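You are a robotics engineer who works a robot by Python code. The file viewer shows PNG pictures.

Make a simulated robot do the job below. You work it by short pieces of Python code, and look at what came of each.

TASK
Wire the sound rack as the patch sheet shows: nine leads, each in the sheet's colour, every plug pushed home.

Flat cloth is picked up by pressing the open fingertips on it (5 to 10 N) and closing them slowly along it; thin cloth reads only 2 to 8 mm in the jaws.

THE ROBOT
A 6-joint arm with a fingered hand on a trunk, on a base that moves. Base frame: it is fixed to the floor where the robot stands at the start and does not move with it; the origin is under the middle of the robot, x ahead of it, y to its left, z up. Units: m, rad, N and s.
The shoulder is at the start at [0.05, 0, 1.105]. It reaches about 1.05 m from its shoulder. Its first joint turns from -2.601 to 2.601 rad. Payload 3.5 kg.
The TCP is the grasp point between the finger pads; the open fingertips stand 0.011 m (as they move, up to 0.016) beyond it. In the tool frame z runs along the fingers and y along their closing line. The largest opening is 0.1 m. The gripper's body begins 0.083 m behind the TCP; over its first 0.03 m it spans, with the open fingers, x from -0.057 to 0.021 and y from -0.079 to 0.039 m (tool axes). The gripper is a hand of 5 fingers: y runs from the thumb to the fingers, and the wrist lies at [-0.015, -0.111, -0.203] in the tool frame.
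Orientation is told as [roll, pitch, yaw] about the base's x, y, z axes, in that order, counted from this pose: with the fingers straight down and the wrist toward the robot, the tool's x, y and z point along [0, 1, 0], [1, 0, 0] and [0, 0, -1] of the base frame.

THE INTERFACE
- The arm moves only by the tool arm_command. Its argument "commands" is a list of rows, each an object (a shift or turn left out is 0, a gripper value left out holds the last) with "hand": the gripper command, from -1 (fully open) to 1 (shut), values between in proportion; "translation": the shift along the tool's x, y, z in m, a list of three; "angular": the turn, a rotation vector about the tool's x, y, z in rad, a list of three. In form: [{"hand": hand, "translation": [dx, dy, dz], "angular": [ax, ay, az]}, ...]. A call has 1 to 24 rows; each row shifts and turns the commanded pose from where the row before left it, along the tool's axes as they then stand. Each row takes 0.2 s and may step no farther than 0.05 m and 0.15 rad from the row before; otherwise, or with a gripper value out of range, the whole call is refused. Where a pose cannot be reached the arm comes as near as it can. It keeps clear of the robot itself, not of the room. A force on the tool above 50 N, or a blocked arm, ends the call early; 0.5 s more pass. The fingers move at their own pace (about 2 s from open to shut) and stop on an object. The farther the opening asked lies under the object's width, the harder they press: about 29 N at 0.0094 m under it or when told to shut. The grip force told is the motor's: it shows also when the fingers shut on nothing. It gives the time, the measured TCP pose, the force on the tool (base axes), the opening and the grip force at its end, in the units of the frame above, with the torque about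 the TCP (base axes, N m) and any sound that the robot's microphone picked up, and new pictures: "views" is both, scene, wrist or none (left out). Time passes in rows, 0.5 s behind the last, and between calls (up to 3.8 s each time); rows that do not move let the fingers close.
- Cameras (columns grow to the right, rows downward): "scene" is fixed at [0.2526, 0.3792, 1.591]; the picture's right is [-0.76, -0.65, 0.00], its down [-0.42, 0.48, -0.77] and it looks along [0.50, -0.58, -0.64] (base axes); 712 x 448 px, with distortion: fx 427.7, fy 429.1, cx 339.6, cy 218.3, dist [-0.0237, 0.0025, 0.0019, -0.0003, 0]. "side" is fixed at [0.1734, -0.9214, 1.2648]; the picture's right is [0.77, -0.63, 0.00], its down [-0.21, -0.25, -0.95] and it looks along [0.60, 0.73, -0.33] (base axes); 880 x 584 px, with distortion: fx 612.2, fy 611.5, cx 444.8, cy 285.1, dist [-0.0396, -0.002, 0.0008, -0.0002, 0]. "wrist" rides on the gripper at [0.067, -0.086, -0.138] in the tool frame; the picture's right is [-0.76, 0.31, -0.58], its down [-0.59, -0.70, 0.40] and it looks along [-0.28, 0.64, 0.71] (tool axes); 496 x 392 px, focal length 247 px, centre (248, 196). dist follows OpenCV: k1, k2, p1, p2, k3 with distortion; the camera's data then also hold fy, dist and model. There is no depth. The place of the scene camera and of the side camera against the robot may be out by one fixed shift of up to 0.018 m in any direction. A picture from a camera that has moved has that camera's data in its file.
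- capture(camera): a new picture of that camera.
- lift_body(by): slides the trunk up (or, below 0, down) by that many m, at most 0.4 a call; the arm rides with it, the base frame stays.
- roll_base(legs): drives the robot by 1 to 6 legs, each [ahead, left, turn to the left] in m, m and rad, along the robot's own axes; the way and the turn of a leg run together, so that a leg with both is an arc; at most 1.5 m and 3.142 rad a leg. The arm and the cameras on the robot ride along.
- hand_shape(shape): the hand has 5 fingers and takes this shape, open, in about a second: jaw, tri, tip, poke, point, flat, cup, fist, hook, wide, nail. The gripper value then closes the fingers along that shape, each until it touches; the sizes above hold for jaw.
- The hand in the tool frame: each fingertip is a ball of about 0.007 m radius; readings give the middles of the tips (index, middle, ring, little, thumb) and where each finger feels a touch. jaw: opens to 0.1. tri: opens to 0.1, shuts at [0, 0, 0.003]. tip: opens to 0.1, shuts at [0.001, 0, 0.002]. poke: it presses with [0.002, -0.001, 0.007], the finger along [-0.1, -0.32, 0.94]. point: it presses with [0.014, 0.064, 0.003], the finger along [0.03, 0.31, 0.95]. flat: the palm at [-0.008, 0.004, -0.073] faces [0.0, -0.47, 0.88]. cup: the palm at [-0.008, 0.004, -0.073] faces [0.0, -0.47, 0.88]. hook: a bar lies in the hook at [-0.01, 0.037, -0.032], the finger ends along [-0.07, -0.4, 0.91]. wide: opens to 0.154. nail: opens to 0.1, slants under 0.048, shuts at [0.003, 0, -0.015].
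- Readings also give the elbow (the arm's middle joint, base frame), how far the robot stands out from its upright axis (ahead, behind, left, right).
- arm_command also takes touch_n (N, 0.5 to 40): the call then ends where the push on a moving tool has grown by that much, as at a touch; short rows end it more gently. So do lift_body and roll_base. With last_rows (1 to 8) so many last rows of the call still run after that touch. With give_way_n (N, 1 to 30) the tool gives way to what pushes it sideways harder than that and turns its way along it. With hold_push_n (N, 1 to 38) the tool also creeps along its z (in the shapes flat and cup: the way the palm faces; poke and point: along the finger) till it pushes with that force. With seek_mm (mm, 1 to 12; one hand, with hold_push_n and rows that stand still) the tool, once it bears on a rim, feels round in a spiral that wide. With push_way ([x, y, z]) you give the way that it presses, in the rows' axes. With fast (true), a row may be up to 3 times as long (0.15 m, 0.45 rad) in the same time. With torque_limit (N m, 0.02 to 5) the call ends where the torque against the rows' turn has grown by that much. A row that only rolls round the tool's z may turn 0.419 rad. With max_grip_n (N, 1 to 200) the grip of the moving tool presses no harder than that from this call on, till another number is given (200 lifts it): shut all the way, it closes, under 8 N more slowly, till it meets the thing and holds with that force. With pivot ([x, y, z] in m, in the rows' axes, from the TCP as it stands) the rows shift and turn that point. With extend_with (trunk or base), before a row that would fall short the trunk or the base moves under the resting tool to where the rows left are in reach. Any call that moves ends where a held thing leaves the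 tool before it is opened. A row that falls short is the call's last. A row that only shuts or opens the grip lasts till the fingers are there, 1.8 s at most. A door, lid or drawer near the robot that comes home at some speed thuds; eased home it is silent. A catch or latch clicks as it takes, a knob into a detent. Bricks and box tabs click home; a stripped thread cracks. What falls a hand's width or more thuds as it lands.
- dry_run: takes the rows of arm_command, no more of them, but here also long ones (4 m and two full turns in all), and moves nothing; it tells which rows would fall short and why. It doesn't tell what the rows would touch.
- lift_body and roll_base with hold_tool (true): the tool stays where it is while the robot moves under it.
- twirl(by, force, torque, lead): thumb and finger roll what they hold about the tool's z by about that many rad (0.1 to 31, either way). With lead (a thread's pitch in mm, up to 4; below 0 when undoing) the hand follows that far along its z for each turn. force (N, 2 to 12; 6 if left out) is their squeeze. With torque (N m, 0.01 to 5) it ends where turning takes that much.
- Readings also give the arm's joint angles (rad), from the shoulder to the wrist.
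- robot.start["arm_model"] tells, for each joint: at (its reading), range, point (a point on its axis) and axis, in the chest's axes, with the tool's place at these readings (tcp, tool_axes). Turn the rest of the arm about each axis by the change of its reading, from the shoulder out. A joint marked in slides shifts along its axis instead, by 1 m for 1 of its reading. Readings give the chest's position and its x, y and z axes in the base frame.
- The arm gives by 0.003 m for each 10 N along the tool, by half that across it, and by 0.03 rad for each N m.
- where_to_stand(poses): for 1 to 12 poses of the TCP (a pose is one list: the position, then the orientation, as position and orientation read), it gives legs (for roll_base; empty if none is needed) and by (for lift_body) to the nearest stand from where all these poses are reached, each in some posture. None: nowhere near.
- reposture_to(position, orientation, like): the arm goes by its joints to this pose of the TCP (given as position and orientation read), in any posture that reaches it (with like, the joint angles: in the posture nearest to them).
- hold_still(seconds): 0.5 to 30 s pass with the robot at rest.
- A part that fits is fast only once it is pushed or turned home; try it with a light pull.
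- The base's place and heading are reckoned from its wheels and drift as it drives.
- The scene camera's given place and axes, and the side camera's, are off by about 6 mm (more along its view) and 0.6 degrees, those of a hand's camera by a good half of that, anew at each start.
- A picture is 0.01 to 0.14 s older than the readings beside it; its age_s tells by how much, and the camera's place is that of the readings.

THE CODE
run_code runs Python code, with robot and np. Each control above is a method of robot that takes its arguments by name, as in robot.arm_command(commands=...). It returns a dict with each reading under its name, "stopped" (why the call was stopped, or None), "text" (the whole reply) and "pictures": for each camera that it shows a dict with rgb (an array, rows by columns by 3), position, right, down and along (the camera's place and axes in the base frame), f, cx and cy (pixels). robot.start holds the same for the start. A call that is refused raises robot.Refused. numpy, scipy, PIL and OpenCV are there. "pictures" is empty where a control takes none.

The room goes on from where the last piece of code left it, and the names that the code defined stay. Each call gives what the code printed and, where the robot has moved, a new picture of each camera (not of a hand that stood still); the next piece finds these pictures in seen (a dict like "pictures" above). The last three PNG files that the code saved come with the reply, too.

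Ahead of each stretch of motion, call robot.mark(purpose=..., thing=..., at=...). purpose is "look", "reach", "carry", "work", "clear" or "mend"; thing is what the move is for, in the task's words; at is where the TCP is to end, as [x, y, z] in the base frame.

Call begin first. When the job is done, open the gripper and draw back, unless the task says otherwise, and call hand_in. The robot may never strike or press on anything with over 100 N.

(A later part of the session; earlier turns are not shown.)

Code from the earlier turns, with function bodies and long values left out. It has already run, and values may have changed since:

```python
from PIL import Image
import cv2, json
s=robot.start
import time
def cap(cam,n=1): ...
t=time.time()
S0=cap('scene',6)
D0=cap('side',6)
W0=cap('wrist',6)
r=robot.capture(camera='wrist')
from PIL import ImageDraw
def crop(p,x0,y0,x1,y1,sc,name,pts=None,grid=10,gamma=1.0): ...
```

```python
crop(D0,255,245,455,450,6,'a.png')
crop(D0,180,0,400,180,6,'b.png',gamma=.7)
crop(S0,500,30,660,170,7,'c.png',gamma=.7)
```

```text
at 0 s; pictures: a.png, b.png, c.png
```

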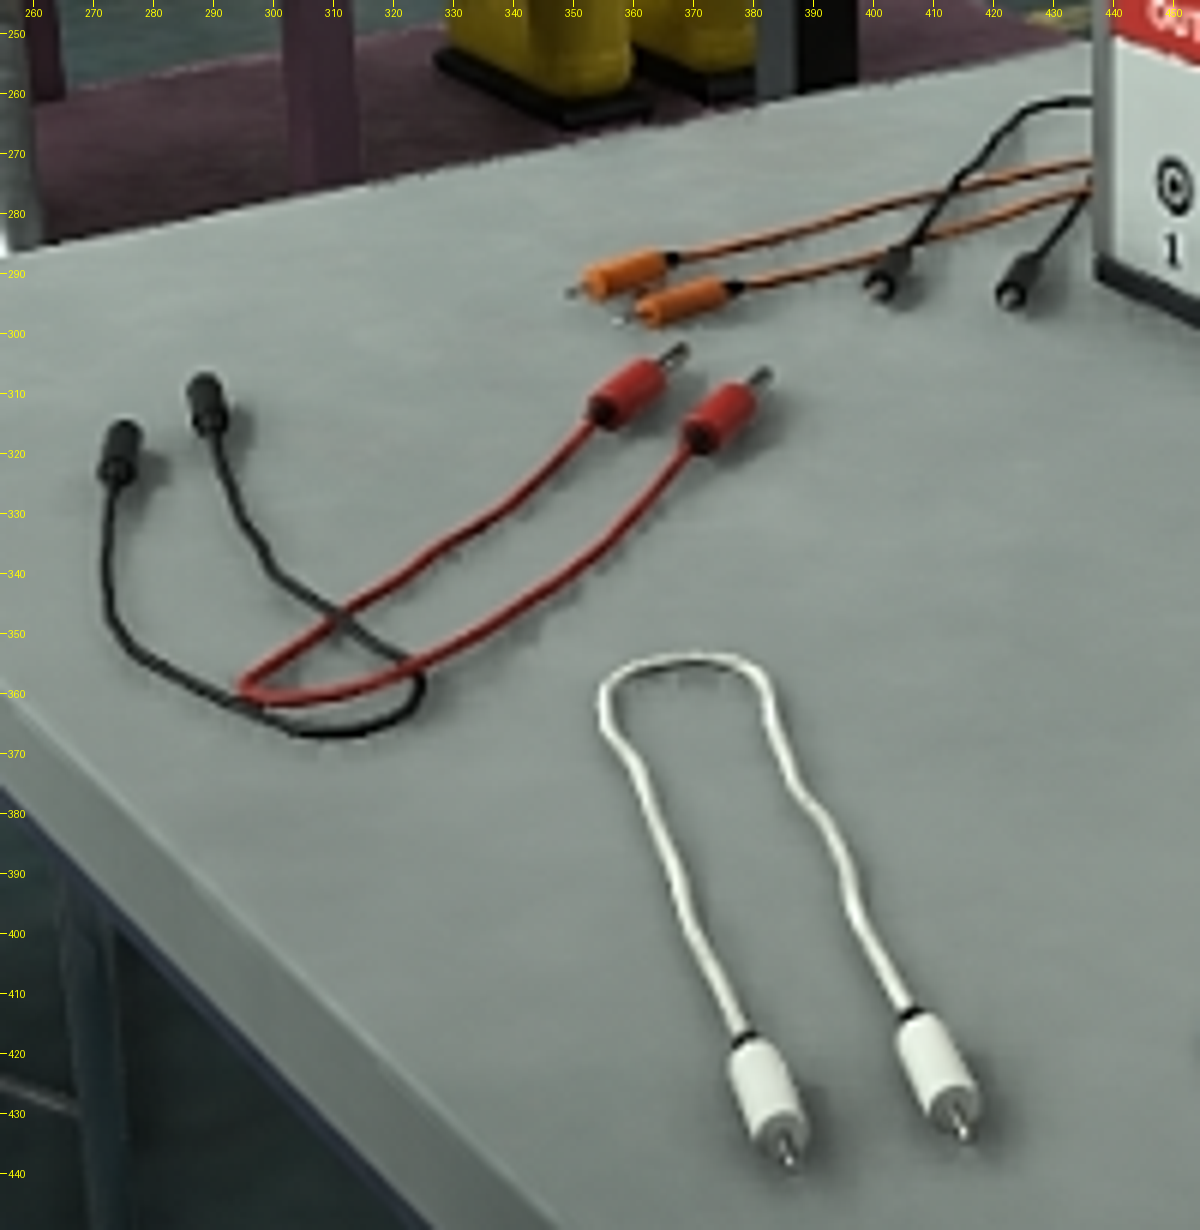

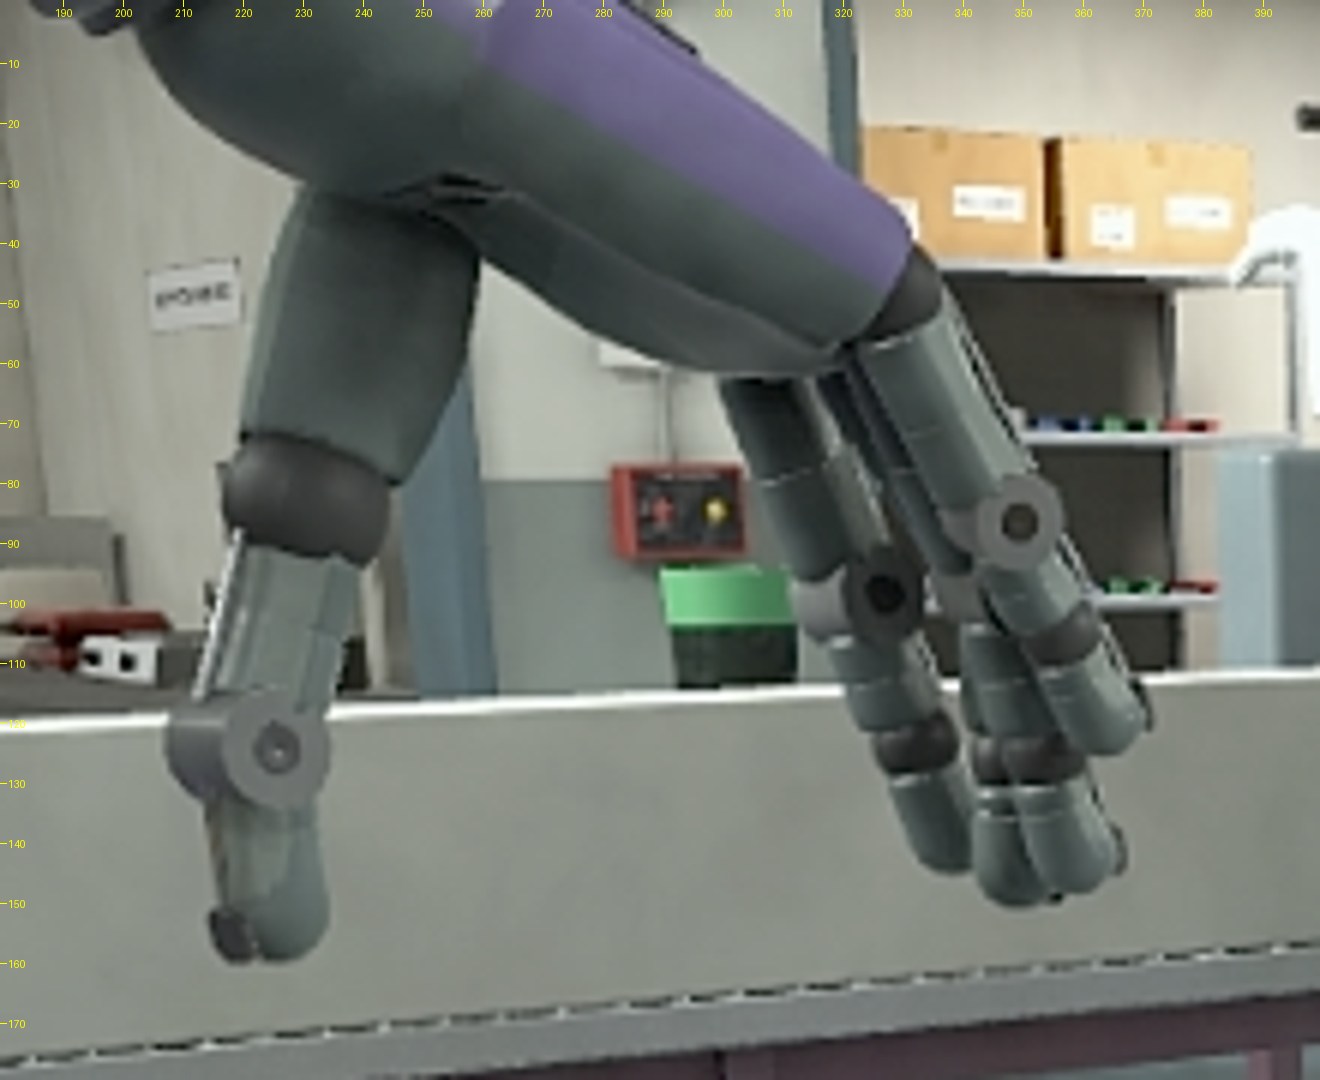

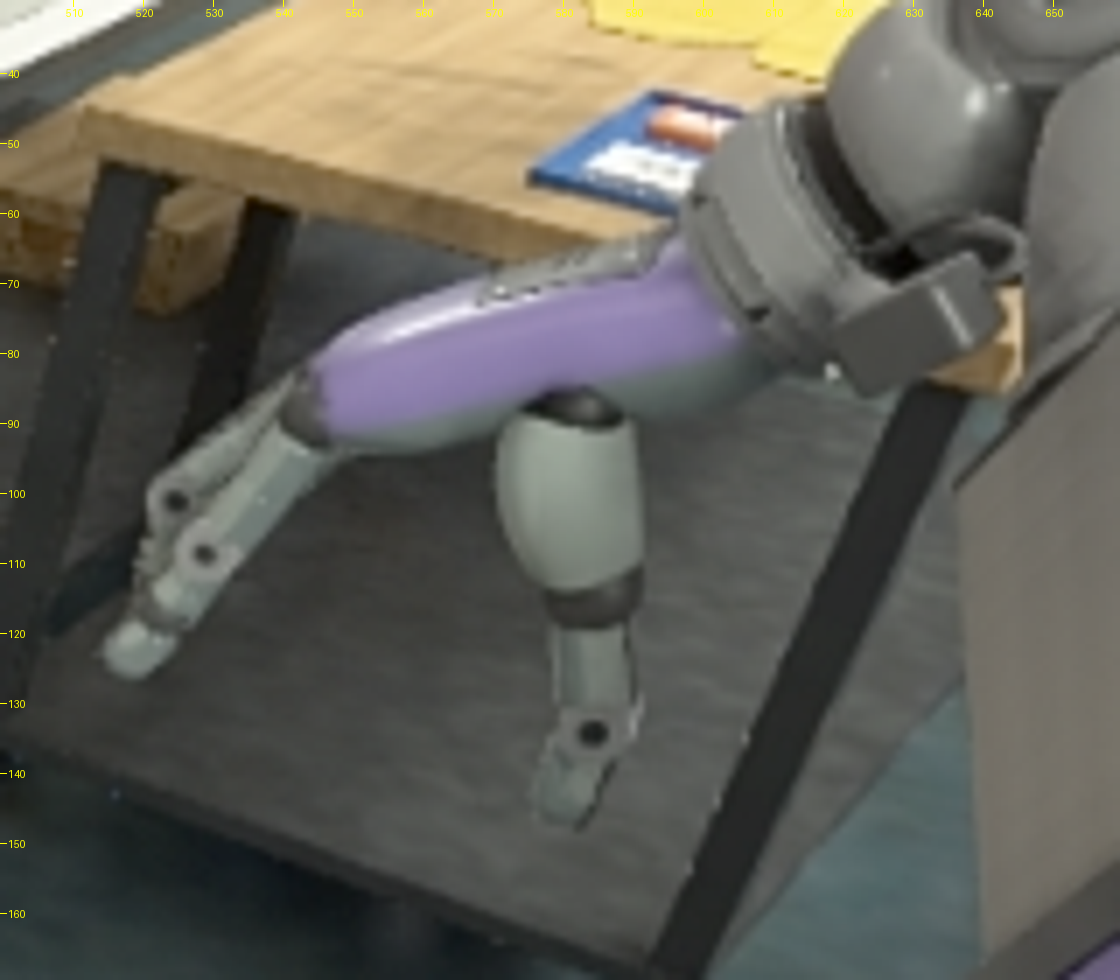

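```python
from scipy.spatial.transform import Rotation as Rot
from scipy.optimize import least_squares
np.set_printoptions(precision=4,suppress=True,linewidth=160)
R0=np.array([[0,1,0],[1,0,0],[0,0,-1.]]).T
def ori2R(o): return Rot.from_euler('xyz',o).as_matrix()@R0
def R2ori(R): return Rot.from_matrix(R@R0.T).as_euler('xyz')
def camR(p):
    M=np.array([p['right'],p['down'],p['along']],float).T
    u,_,vt=np.linalg.svd(M); return u@vt
class Cam:
    def __init__(s,p,corr=None,local=False):
        s.p=p; s.R=camR(p); s.t=np.array(p['position'],float)
        s.fx=p['f']; s.fy=p.get('fy',p['f']); s.cx=p['cx']; s.cy=p['cy']; s.d=np.array(p.get('dist',np.zeros(5)),float)
        if corr is not None:
            s.t=s.t+(s.R@corr[:3] if local else corr[:3]); s.R=s.R@Rot.from_rotvec(corr[3:6]).as_matrix()
            if len(corr)>6: s.fx*=1+corr[6]; s.fy*=1+corr[6]
    def proj(s,P):
        Q=(np.asarray(P,float)-s.t)@s.R; x=Q[...,0]/Q[...,2]; y=Q[...,1]/Q[...,2]
        k1,k2,p1,p2,k3=s.d; r2=x*x+y*y; g=1+k1*r2+k2*r2**2+k3*r2**3
        xd=x*g+2*p1*x*y+p2*(r2+2*x*x); yd=y*g+p1*(r2+2*y*y)+2*p2*x*y
        return np.stack([s.fx*xd+s.cx-.5,s.fy*yd+s.cy-.5],-1)
    def ray(s,uv):
        K=np.array([[s.fx,0,s.cx-.5],[0,s.fy,s.cy-.5],[0,0,1]])
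        x,y=cv2.undistortPoints(np.array([[uv]],float),K,s.d)[0,0]
        d=s.R@np.array([x,y,1]); return d/np.linalg.norm(d)
    def onz(s,uv,z):
        d=s.ray(uv); return s.t+d*(z-s.t[2])/d[2]
    def onplane(s,uv,P,n):
        d=s.ray(uv); return s.t+d*((P-s.t)@n)/(d@n)
def tri(obs):
    A=np.zeros((3,3));b=np.zeros(3)
    for c,uv in obs:
        d=c.ray(uv);M=np.eye(3)-np.outer(d,d);A+=M;b+=M@c.t
    return np.linalg.solve(A,b)
def cv(d,x0,y0,sc): return {k:np.array([v[0]/sc+x0-.5,v[1]/sc+y0-.5]) for k,v in d.items()}
oS=cv(dict(HERO=(223,745),BOSS=(441,627),GUARD=(640,520),BOOM=(821,421),TTC=(980,335),TDC=(1098,272),HIN=(1229,201),HDC=(1333,145),R1=(274,940),R2=(408,861),R3=(535,786),R4=(654,716),RTC=(797,631),ROUT=(904,569),RDC=(1005,509),P12=(1135,431),P9=(1233,374),P5=(1326,320)),160,120,7)
oD=cv(dict(HERO=(132,209),BOSS=(261,251),GUARD=(401,297),BOOM=(560,350),TTC=(728,405),TDC=(875,454),HIN=(1067,518),HDC=(1249,578),R1=(129,405),R2=(208,437),R3=(292,471),R4=(382,508),RTC=(506,558),ROUT=(612,602),RDC=(726,648),P12=(895,717),P9=(1043,778),P5=(1207,846)),425,195,5)
oW=cv(dict(BOSS=(660,41),GUARD=(784,160),BOOM=(900,272),TTC=(1001,372),TDC=(1081,447),HIN=(1167,532),HDC=(1237,599),R1=(495,59),R2=(575,132),R3=(650,202),R4=(724,270),RTC=(813,352),ROUT=(880,413),RDC=(944,472),P12=(1028,551),P9=(1093,610),P5=(1154,667)),0,0,4.5)
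SOCK=list(oS)
oS.update(cv(dict(o1=(630,335),o2=(552,395),r1=(908,250),r2=(854,319),A1=(600,131),A2=(567,212),B1=(882,618),B2=(996,645)),70,260,5))
oS.update(cv(dict(y1=(175,423),y2=(238,465),C1=(600,103),C2=(659,143),g1=(622,305),g2=(638,360),b1=(880,205),b2=(955,234),w1=(804,595),w2=(858,658)),280,160,6))
oD.update(cv(dict(y1=(313,136),y2=(229,167),g2=(420,450),g1=(566,457),b1=(895,778),b2=(794,853),C1=(1187,523),C2=(1065,568)),440,320,5))
oD.update(cv(dict(w1=(937,1070),w2=(768,1095),r1=(720,417),r2=(627,393),o1=(683,302),o2=(623,274),B1=(208,403),B2=(120,453),A1=(1018,281),A2=(888,275)),255,245,6))
oW.update(cv(dict(y1=(762,503),y2=(727,534),w1=(643,905),w2=(570,941),g1=(953,806),g2=(895,806),b1=(1109,1004),b2=(1089,1058),r1=(213,213),r2=(117,160)),0,0,4.5))
names=list(oS)
Rs=ori2R(s['orientation']);ps=np.array(s['position']);tips=np.array(s['fingertips'])@Rs.T+ps
tD=cv({4:(275,910),0:(935,835),1:(1012,868),2:(1065,855),3:(1105,718)},180,0,6)
tS=cv({4:(565,795),0:(135,650)},500,30,7)
tW=cv({0:(1167,850),1:(1225,905),2:(1303,945)},0,0,4.5)
X0=np.array([tri([(Cam(S0),oS[k]),(Cam(D0),oD[k])]) for k in names])
def res(x):
    cS,cD,cW=Cam(S0,x[:6]),Cam(D0,x[6:12]),Cam(W0,x[12:18],True);X=x[18:].reshape(-1,3);r=[]
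    for c,o in((cS,oS),(cD,oD),(cW,oW)):
        for i,k in enumerate(names):
            if k in o: r+=list((c.proj(X[i])-o[k])/(.25 if k in SOCK else .5))
    for c,o,sg in((cS,tS,1.),(cD,tD,1.5),(cW,tW,2)):
        for k in o: r+=list((c.proj(tips[k])-o[k])/sg)
    r+=list(x[:3]/.012)+list(x[6:9]/.012)+list(x[3:6]/.008)+list(x[9:12]/.008)+list(x[12:15]/.003)+list(x[15:18]/.005)
    r+=list((X[:8,2]-X[:8,2].mean())/.0002)+list((X[8:18,2]-X[8:18,2].mean())/.0002)
    return np.array(r)
sol=least_squares(res,np.r_[np.zeros(18),X0.ravel()]);x=sol.x
print(x[:18].reshape(3,6),np.sqrt(np.mean(sol.fun**2)))
corS,corD,corW=x[:6].copy(),x[6:12].copy(),x[12:18].copy()
PT=dict(zip(names,x[18:].reshape(-1,3)))
for k in names: print(k,PT[k])
cS,cD,cW=Cam(S0,corS),Cam(D0,corD),Cam(W0,corW,True)
for c,o in((cS,tS),(cD,tD),(cW,tW)):
    for k in o: print(k,c.proj(tips[k])-o[k])
```

```text
[[-0.0092 -0.0032 -0.0044 -0.0066  0.0019 -0.0039]
 [-0.011  -0.0086 -0.0008  0.0039  0.0039 -0.002 ]
 [-0.002  -0.0032  0.0002 -0.0012  0.0028 -0.0038]] 0.3774522417283447
HERO [0.9804 0.0372 0.9416]
BOSS [ 0.9765 -0.0481  0.9416]
GUARD [ 0.9722 -0.1328  0.9417]
BOOM [ 0.9686 -0.2179  0.9416]
TTC [ 0.9649 -0.2983  0.9416]
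TDC [ 0.9619 -0.3626  0.9416]
HIN [ 0.9579 -0.4382  0.9416]
HDC [ 0.9551 -0.5022  0.9416]
R1 [0.9804 0.0388 0.8537]
R2 [ 0.9779 -0.0162  0.8537]
R3 [ 0.9752 -0.0709  0.8538]
R4 [ 0.9727 -0.1258  0.8537]
RTC [ 0.9697 -0.1955  0.8538]
ROUT [ 0.9671 -0.2505  0.8537]
RDC [ 0.9648 -0.3053  0.8538]
P12 [ 0.9611 -0.3804  0.8538]
P9 [ 0.9581 -0.4401  0.8538]
P5 [ 0.9553 -0.5001  0.8537]
o1 [0.8429 0.1546 0.808 ]
o2 [0.842  0.1944 0.8082]
r1 [0.7864 0.0457 0.8096]
r2 [0.7754 0.0853 0.8091]
A1 [0.9525 0.0956 0.8077]
A2 [0.9214 0.1342 0.8073]
B1 [0.6588 0.1674 0.8087]
B2 [0.617  0.1456 0.8082]
y1 [ 0.8736 -0.232   0.811 ]
y2 [ 0.8338 -0.231   0.8103]
C1 [ 0.8833 -0.5678  0.8085]
C2 [ 0.8376 -0.5584  0.8081]
g1 [ 0.7729 -0.436   0.8109]
g2 [ 0.7433 -0.4068  0.8113]
b1 [ 0.7208 -0.5862  0.8105]
b2 [ 0.6787 -0.5882  0.8106]
w1 [ 0.5991 -0.3298  0.809 ]
w2 [ 0.5625 -0.3143  0.8091]
4 [ 0.4875 -0.6305]
0 [0.0833 0.0567]
4 [-0.7793  0.0137]
0 [2.2872 0.4079]
1 [-0.0179  0.7808]
2 [ 0.3159 -0.4923]
3 [-1.6727  0.3043]
0 [ 0.4813 -1.1957]
1 [-0.7993 -0.8702]
2 [-0.7189  0.0069]
at 0 s; pictures: none, as the robot has not moved
```

```python
def ortho(c,rgb,x0,x1,y0,y1,z,ppm,name=None,grid=.05,gamma=1):
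    H=int((x1-x0)*ppm);W=int((y1-y0)*ppm)
    xs=x1-(np.arange(H)+.5)/ppm; ys=y1-(np.arange(W)+.5)/ppm
    P=np.stack(list(np.meshgrid(xs,ys,indexing='ij'))+[np.full((H,W),z)],-1)
    uv=c.proj(P).astype(np.float32); uv[((P-c.t)@c.R[:,2])<0.01]=-99
    im=cv2.remap(rgb,uv[...,0],uv[...,1],cv2.INTER_CUBIC)
    if gamma!=1: im=(255*(im/255.)**gamma).astype(np.uint8)
    im=Image.fromarray(im);d=ImageDraw.Draw(im,'RGBA')
    if grid:
        for x in np.arange(np.ceil(x0/grid)*grid,x1,grid):
            Y=(x1-x)*ppm; d.line([0,Y,W,Y],fill=(255,255,0,50)); d.text((2,Y-10),f'{x:.2f}',fill=(255,255,0))
        for y in np.arange(np.ceil(y0/grid)*grid,y1,grid):
            X=(y1-y)*ppm; d.line([X,0,X,H],fill=(255,255,0,50)); d.text((X+2,2),f'{y:.2f}',fill=(255,255,0))
    if name: im.save(name)
    return im
ortho(cS,S0['rgb'],.40,1.2,-.85,.45,.806,1200,'a.png')
ortho(cD,D0['rgb'],.50,1.0,-.68,-.15,.810,2600,'b.png',grid=.02)
ortho(cS,S0['rgb'],.55,1.15,-.25,.3,.809,2400,'c.png',grid=.02);
```

```text
at 0 s; pictures: a.png, b.png, c.png
```

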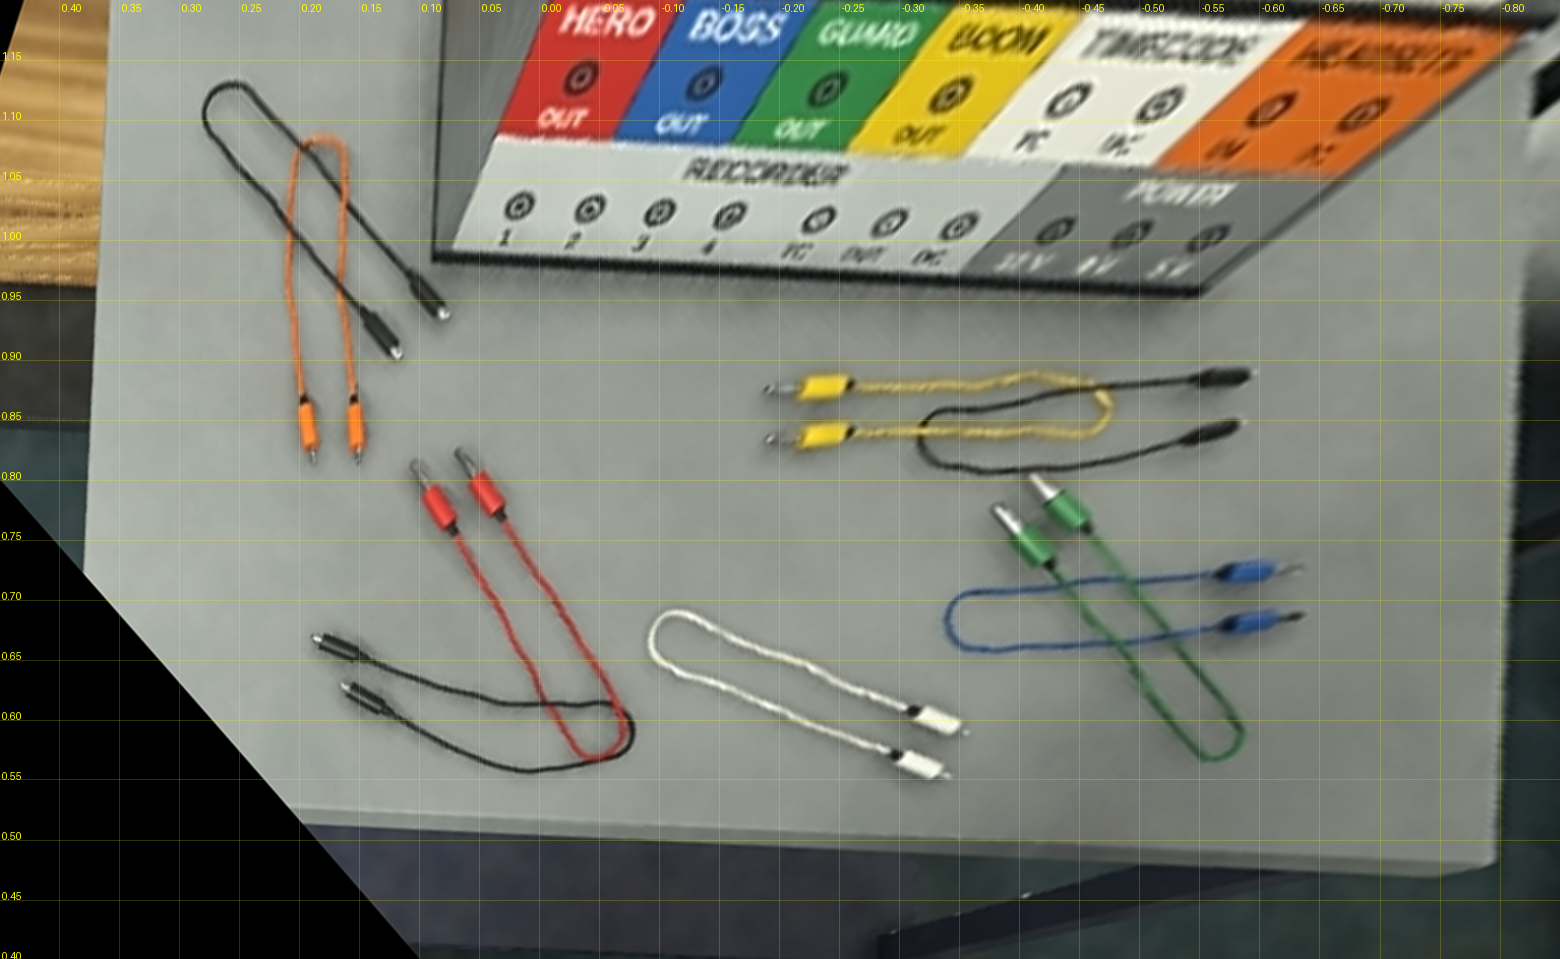

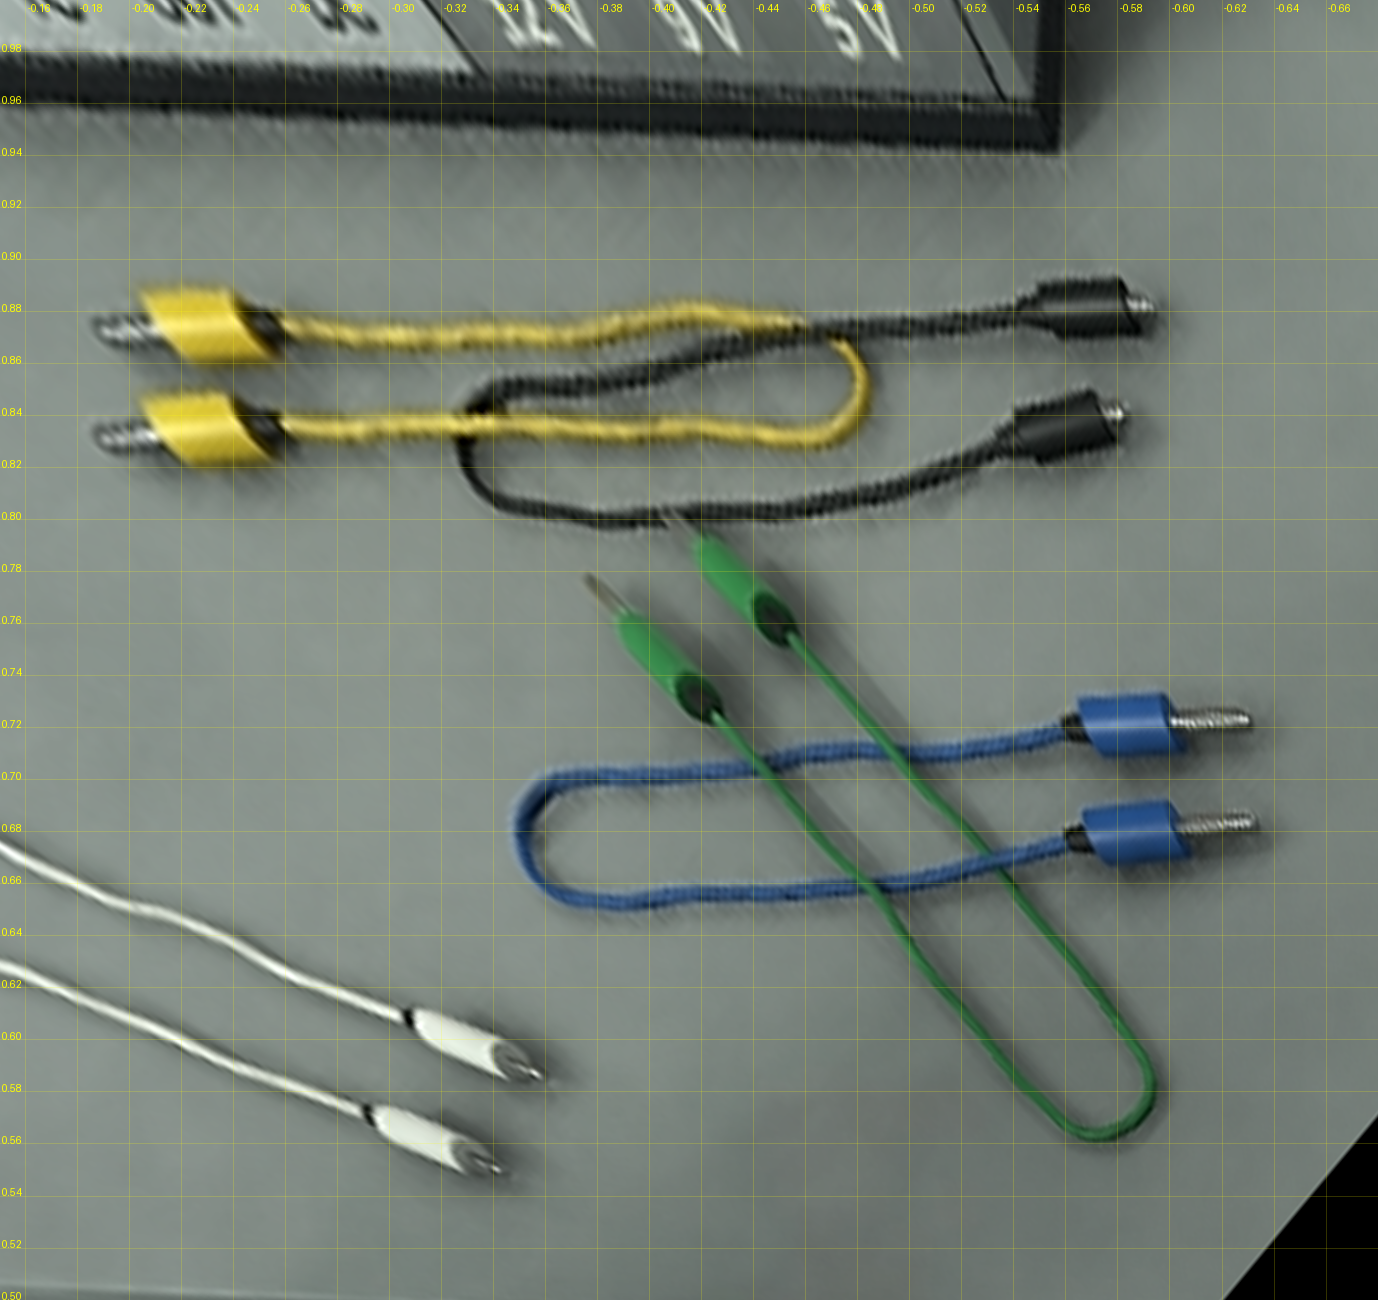

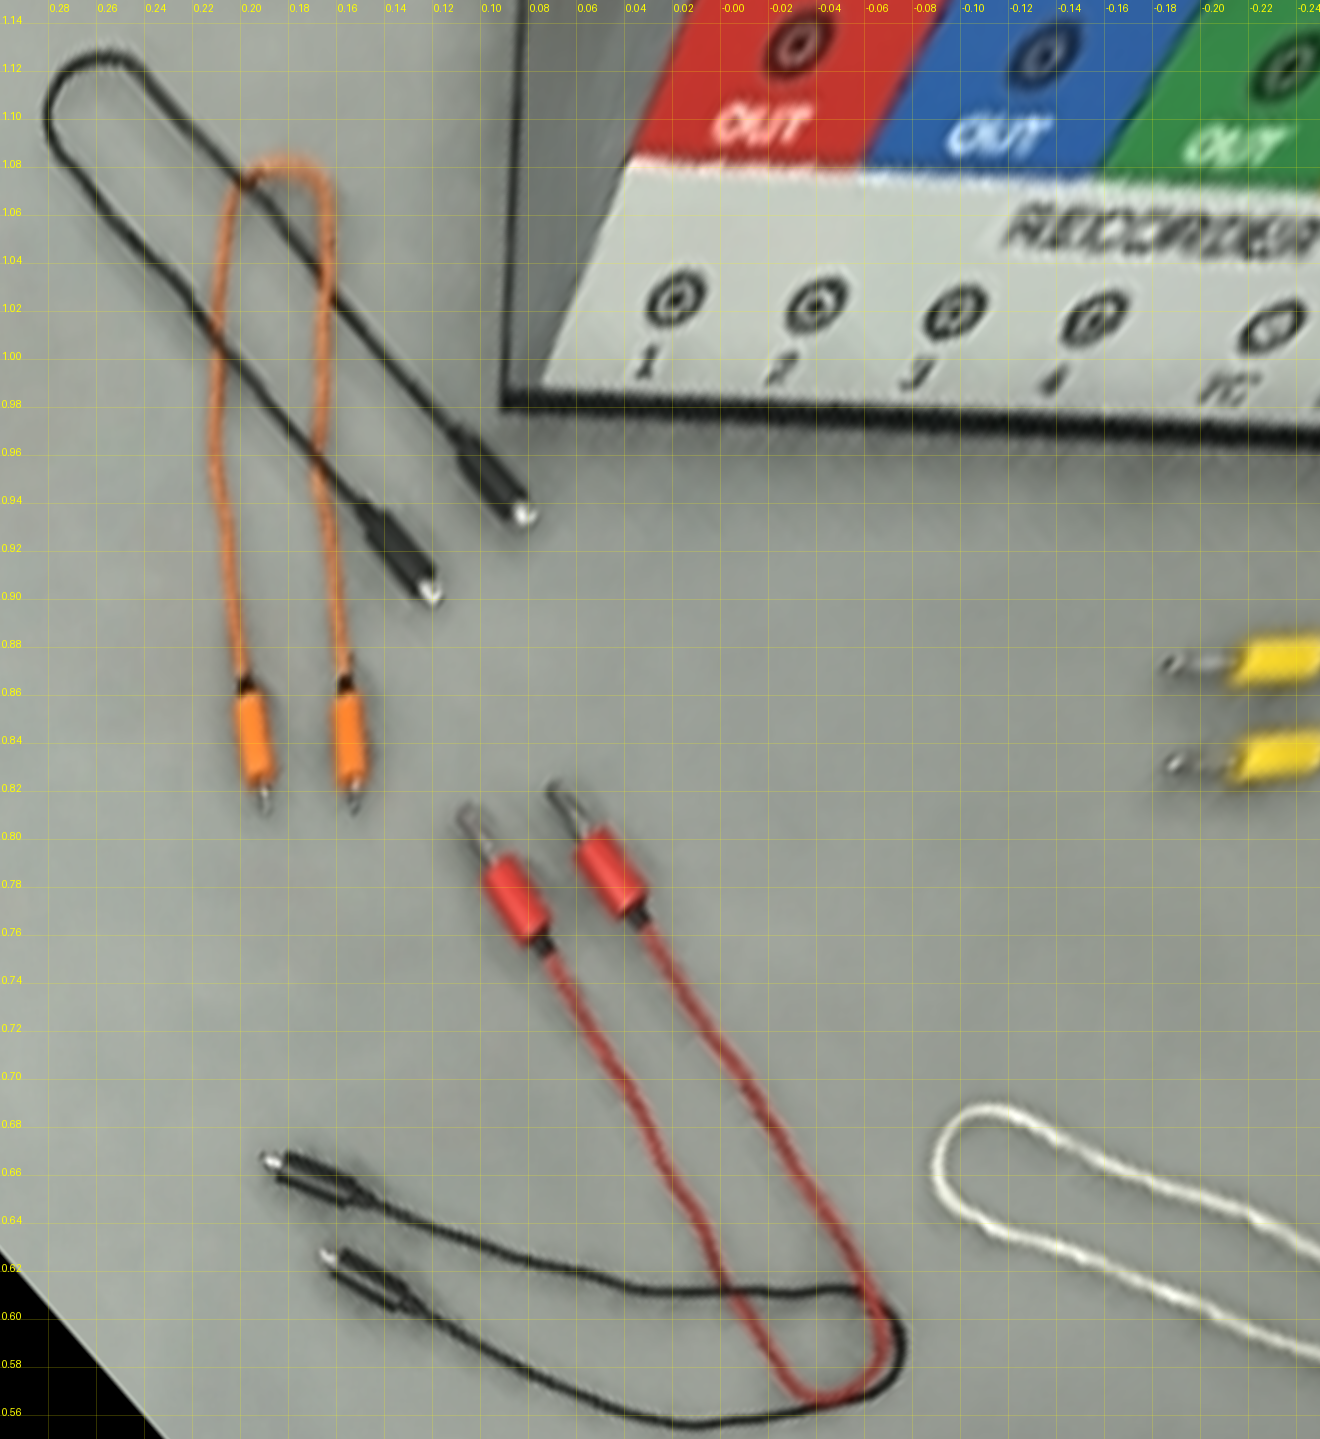

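```python
robot.mark(purpose='reach',thing='first plug (hand takes the pinch shape)',at=[float(v) for v in s['position']])
r=robot.hand_shape(shape='tip'); print(r['text']); last=r
S1=cap('scene',3); D1=cap('side',3); W1=cap('wrist',3)
crop(D1,180,0,400,180,5,'a.png',gamma=.7)
crop(S1,500,0,700,170,5,'b.png',gamma=.7)
crop(W1,0,0,496,392,2.5,'c.png',grid=20);
```

```text
time: 0.9
position: [0.4087, -0.4109, 1.2078]
orientation: [0.0, -0.002, -0.002]
contact_force: [0.0, 0.2, 0.2]
wrist_torque: [-0.02, 0.01, -0.03]
opening: 0.0996
finger_force: 0.0
shape: tip
fingertips: [[0.0014, 0.0549, -0.0004], [-0.0094, -0.0108, -0.0297], [-0.024, -0.0144, -0.0351], [-0.0352, -0.014, -0.0416], [-0.0006, -0.0576, 0.0024]]
joint angles: [1.044, 2.126, 0.0, 0.099, 0.555, -1.735, -0.84]
elbow: [0.255, -0.3511, 1.3561]
trunk travel left (down, up): [-0.6, 0.11]
robot x, y, heading: [-0.0018, 0.0014, 0.0]
stands out: [0.474, 0.31, 0.31, 0.478]
chest position: [-0.0003, -0.0008, 1.1042]
chest axes: [[1.0, 0.0, 0.0], [0.0, 1.0, 0.0003], [0.0, -0.0003, 1.0]]
at 1 s; pictures: scene, wrist, side, a.png, b.png, c.png
```

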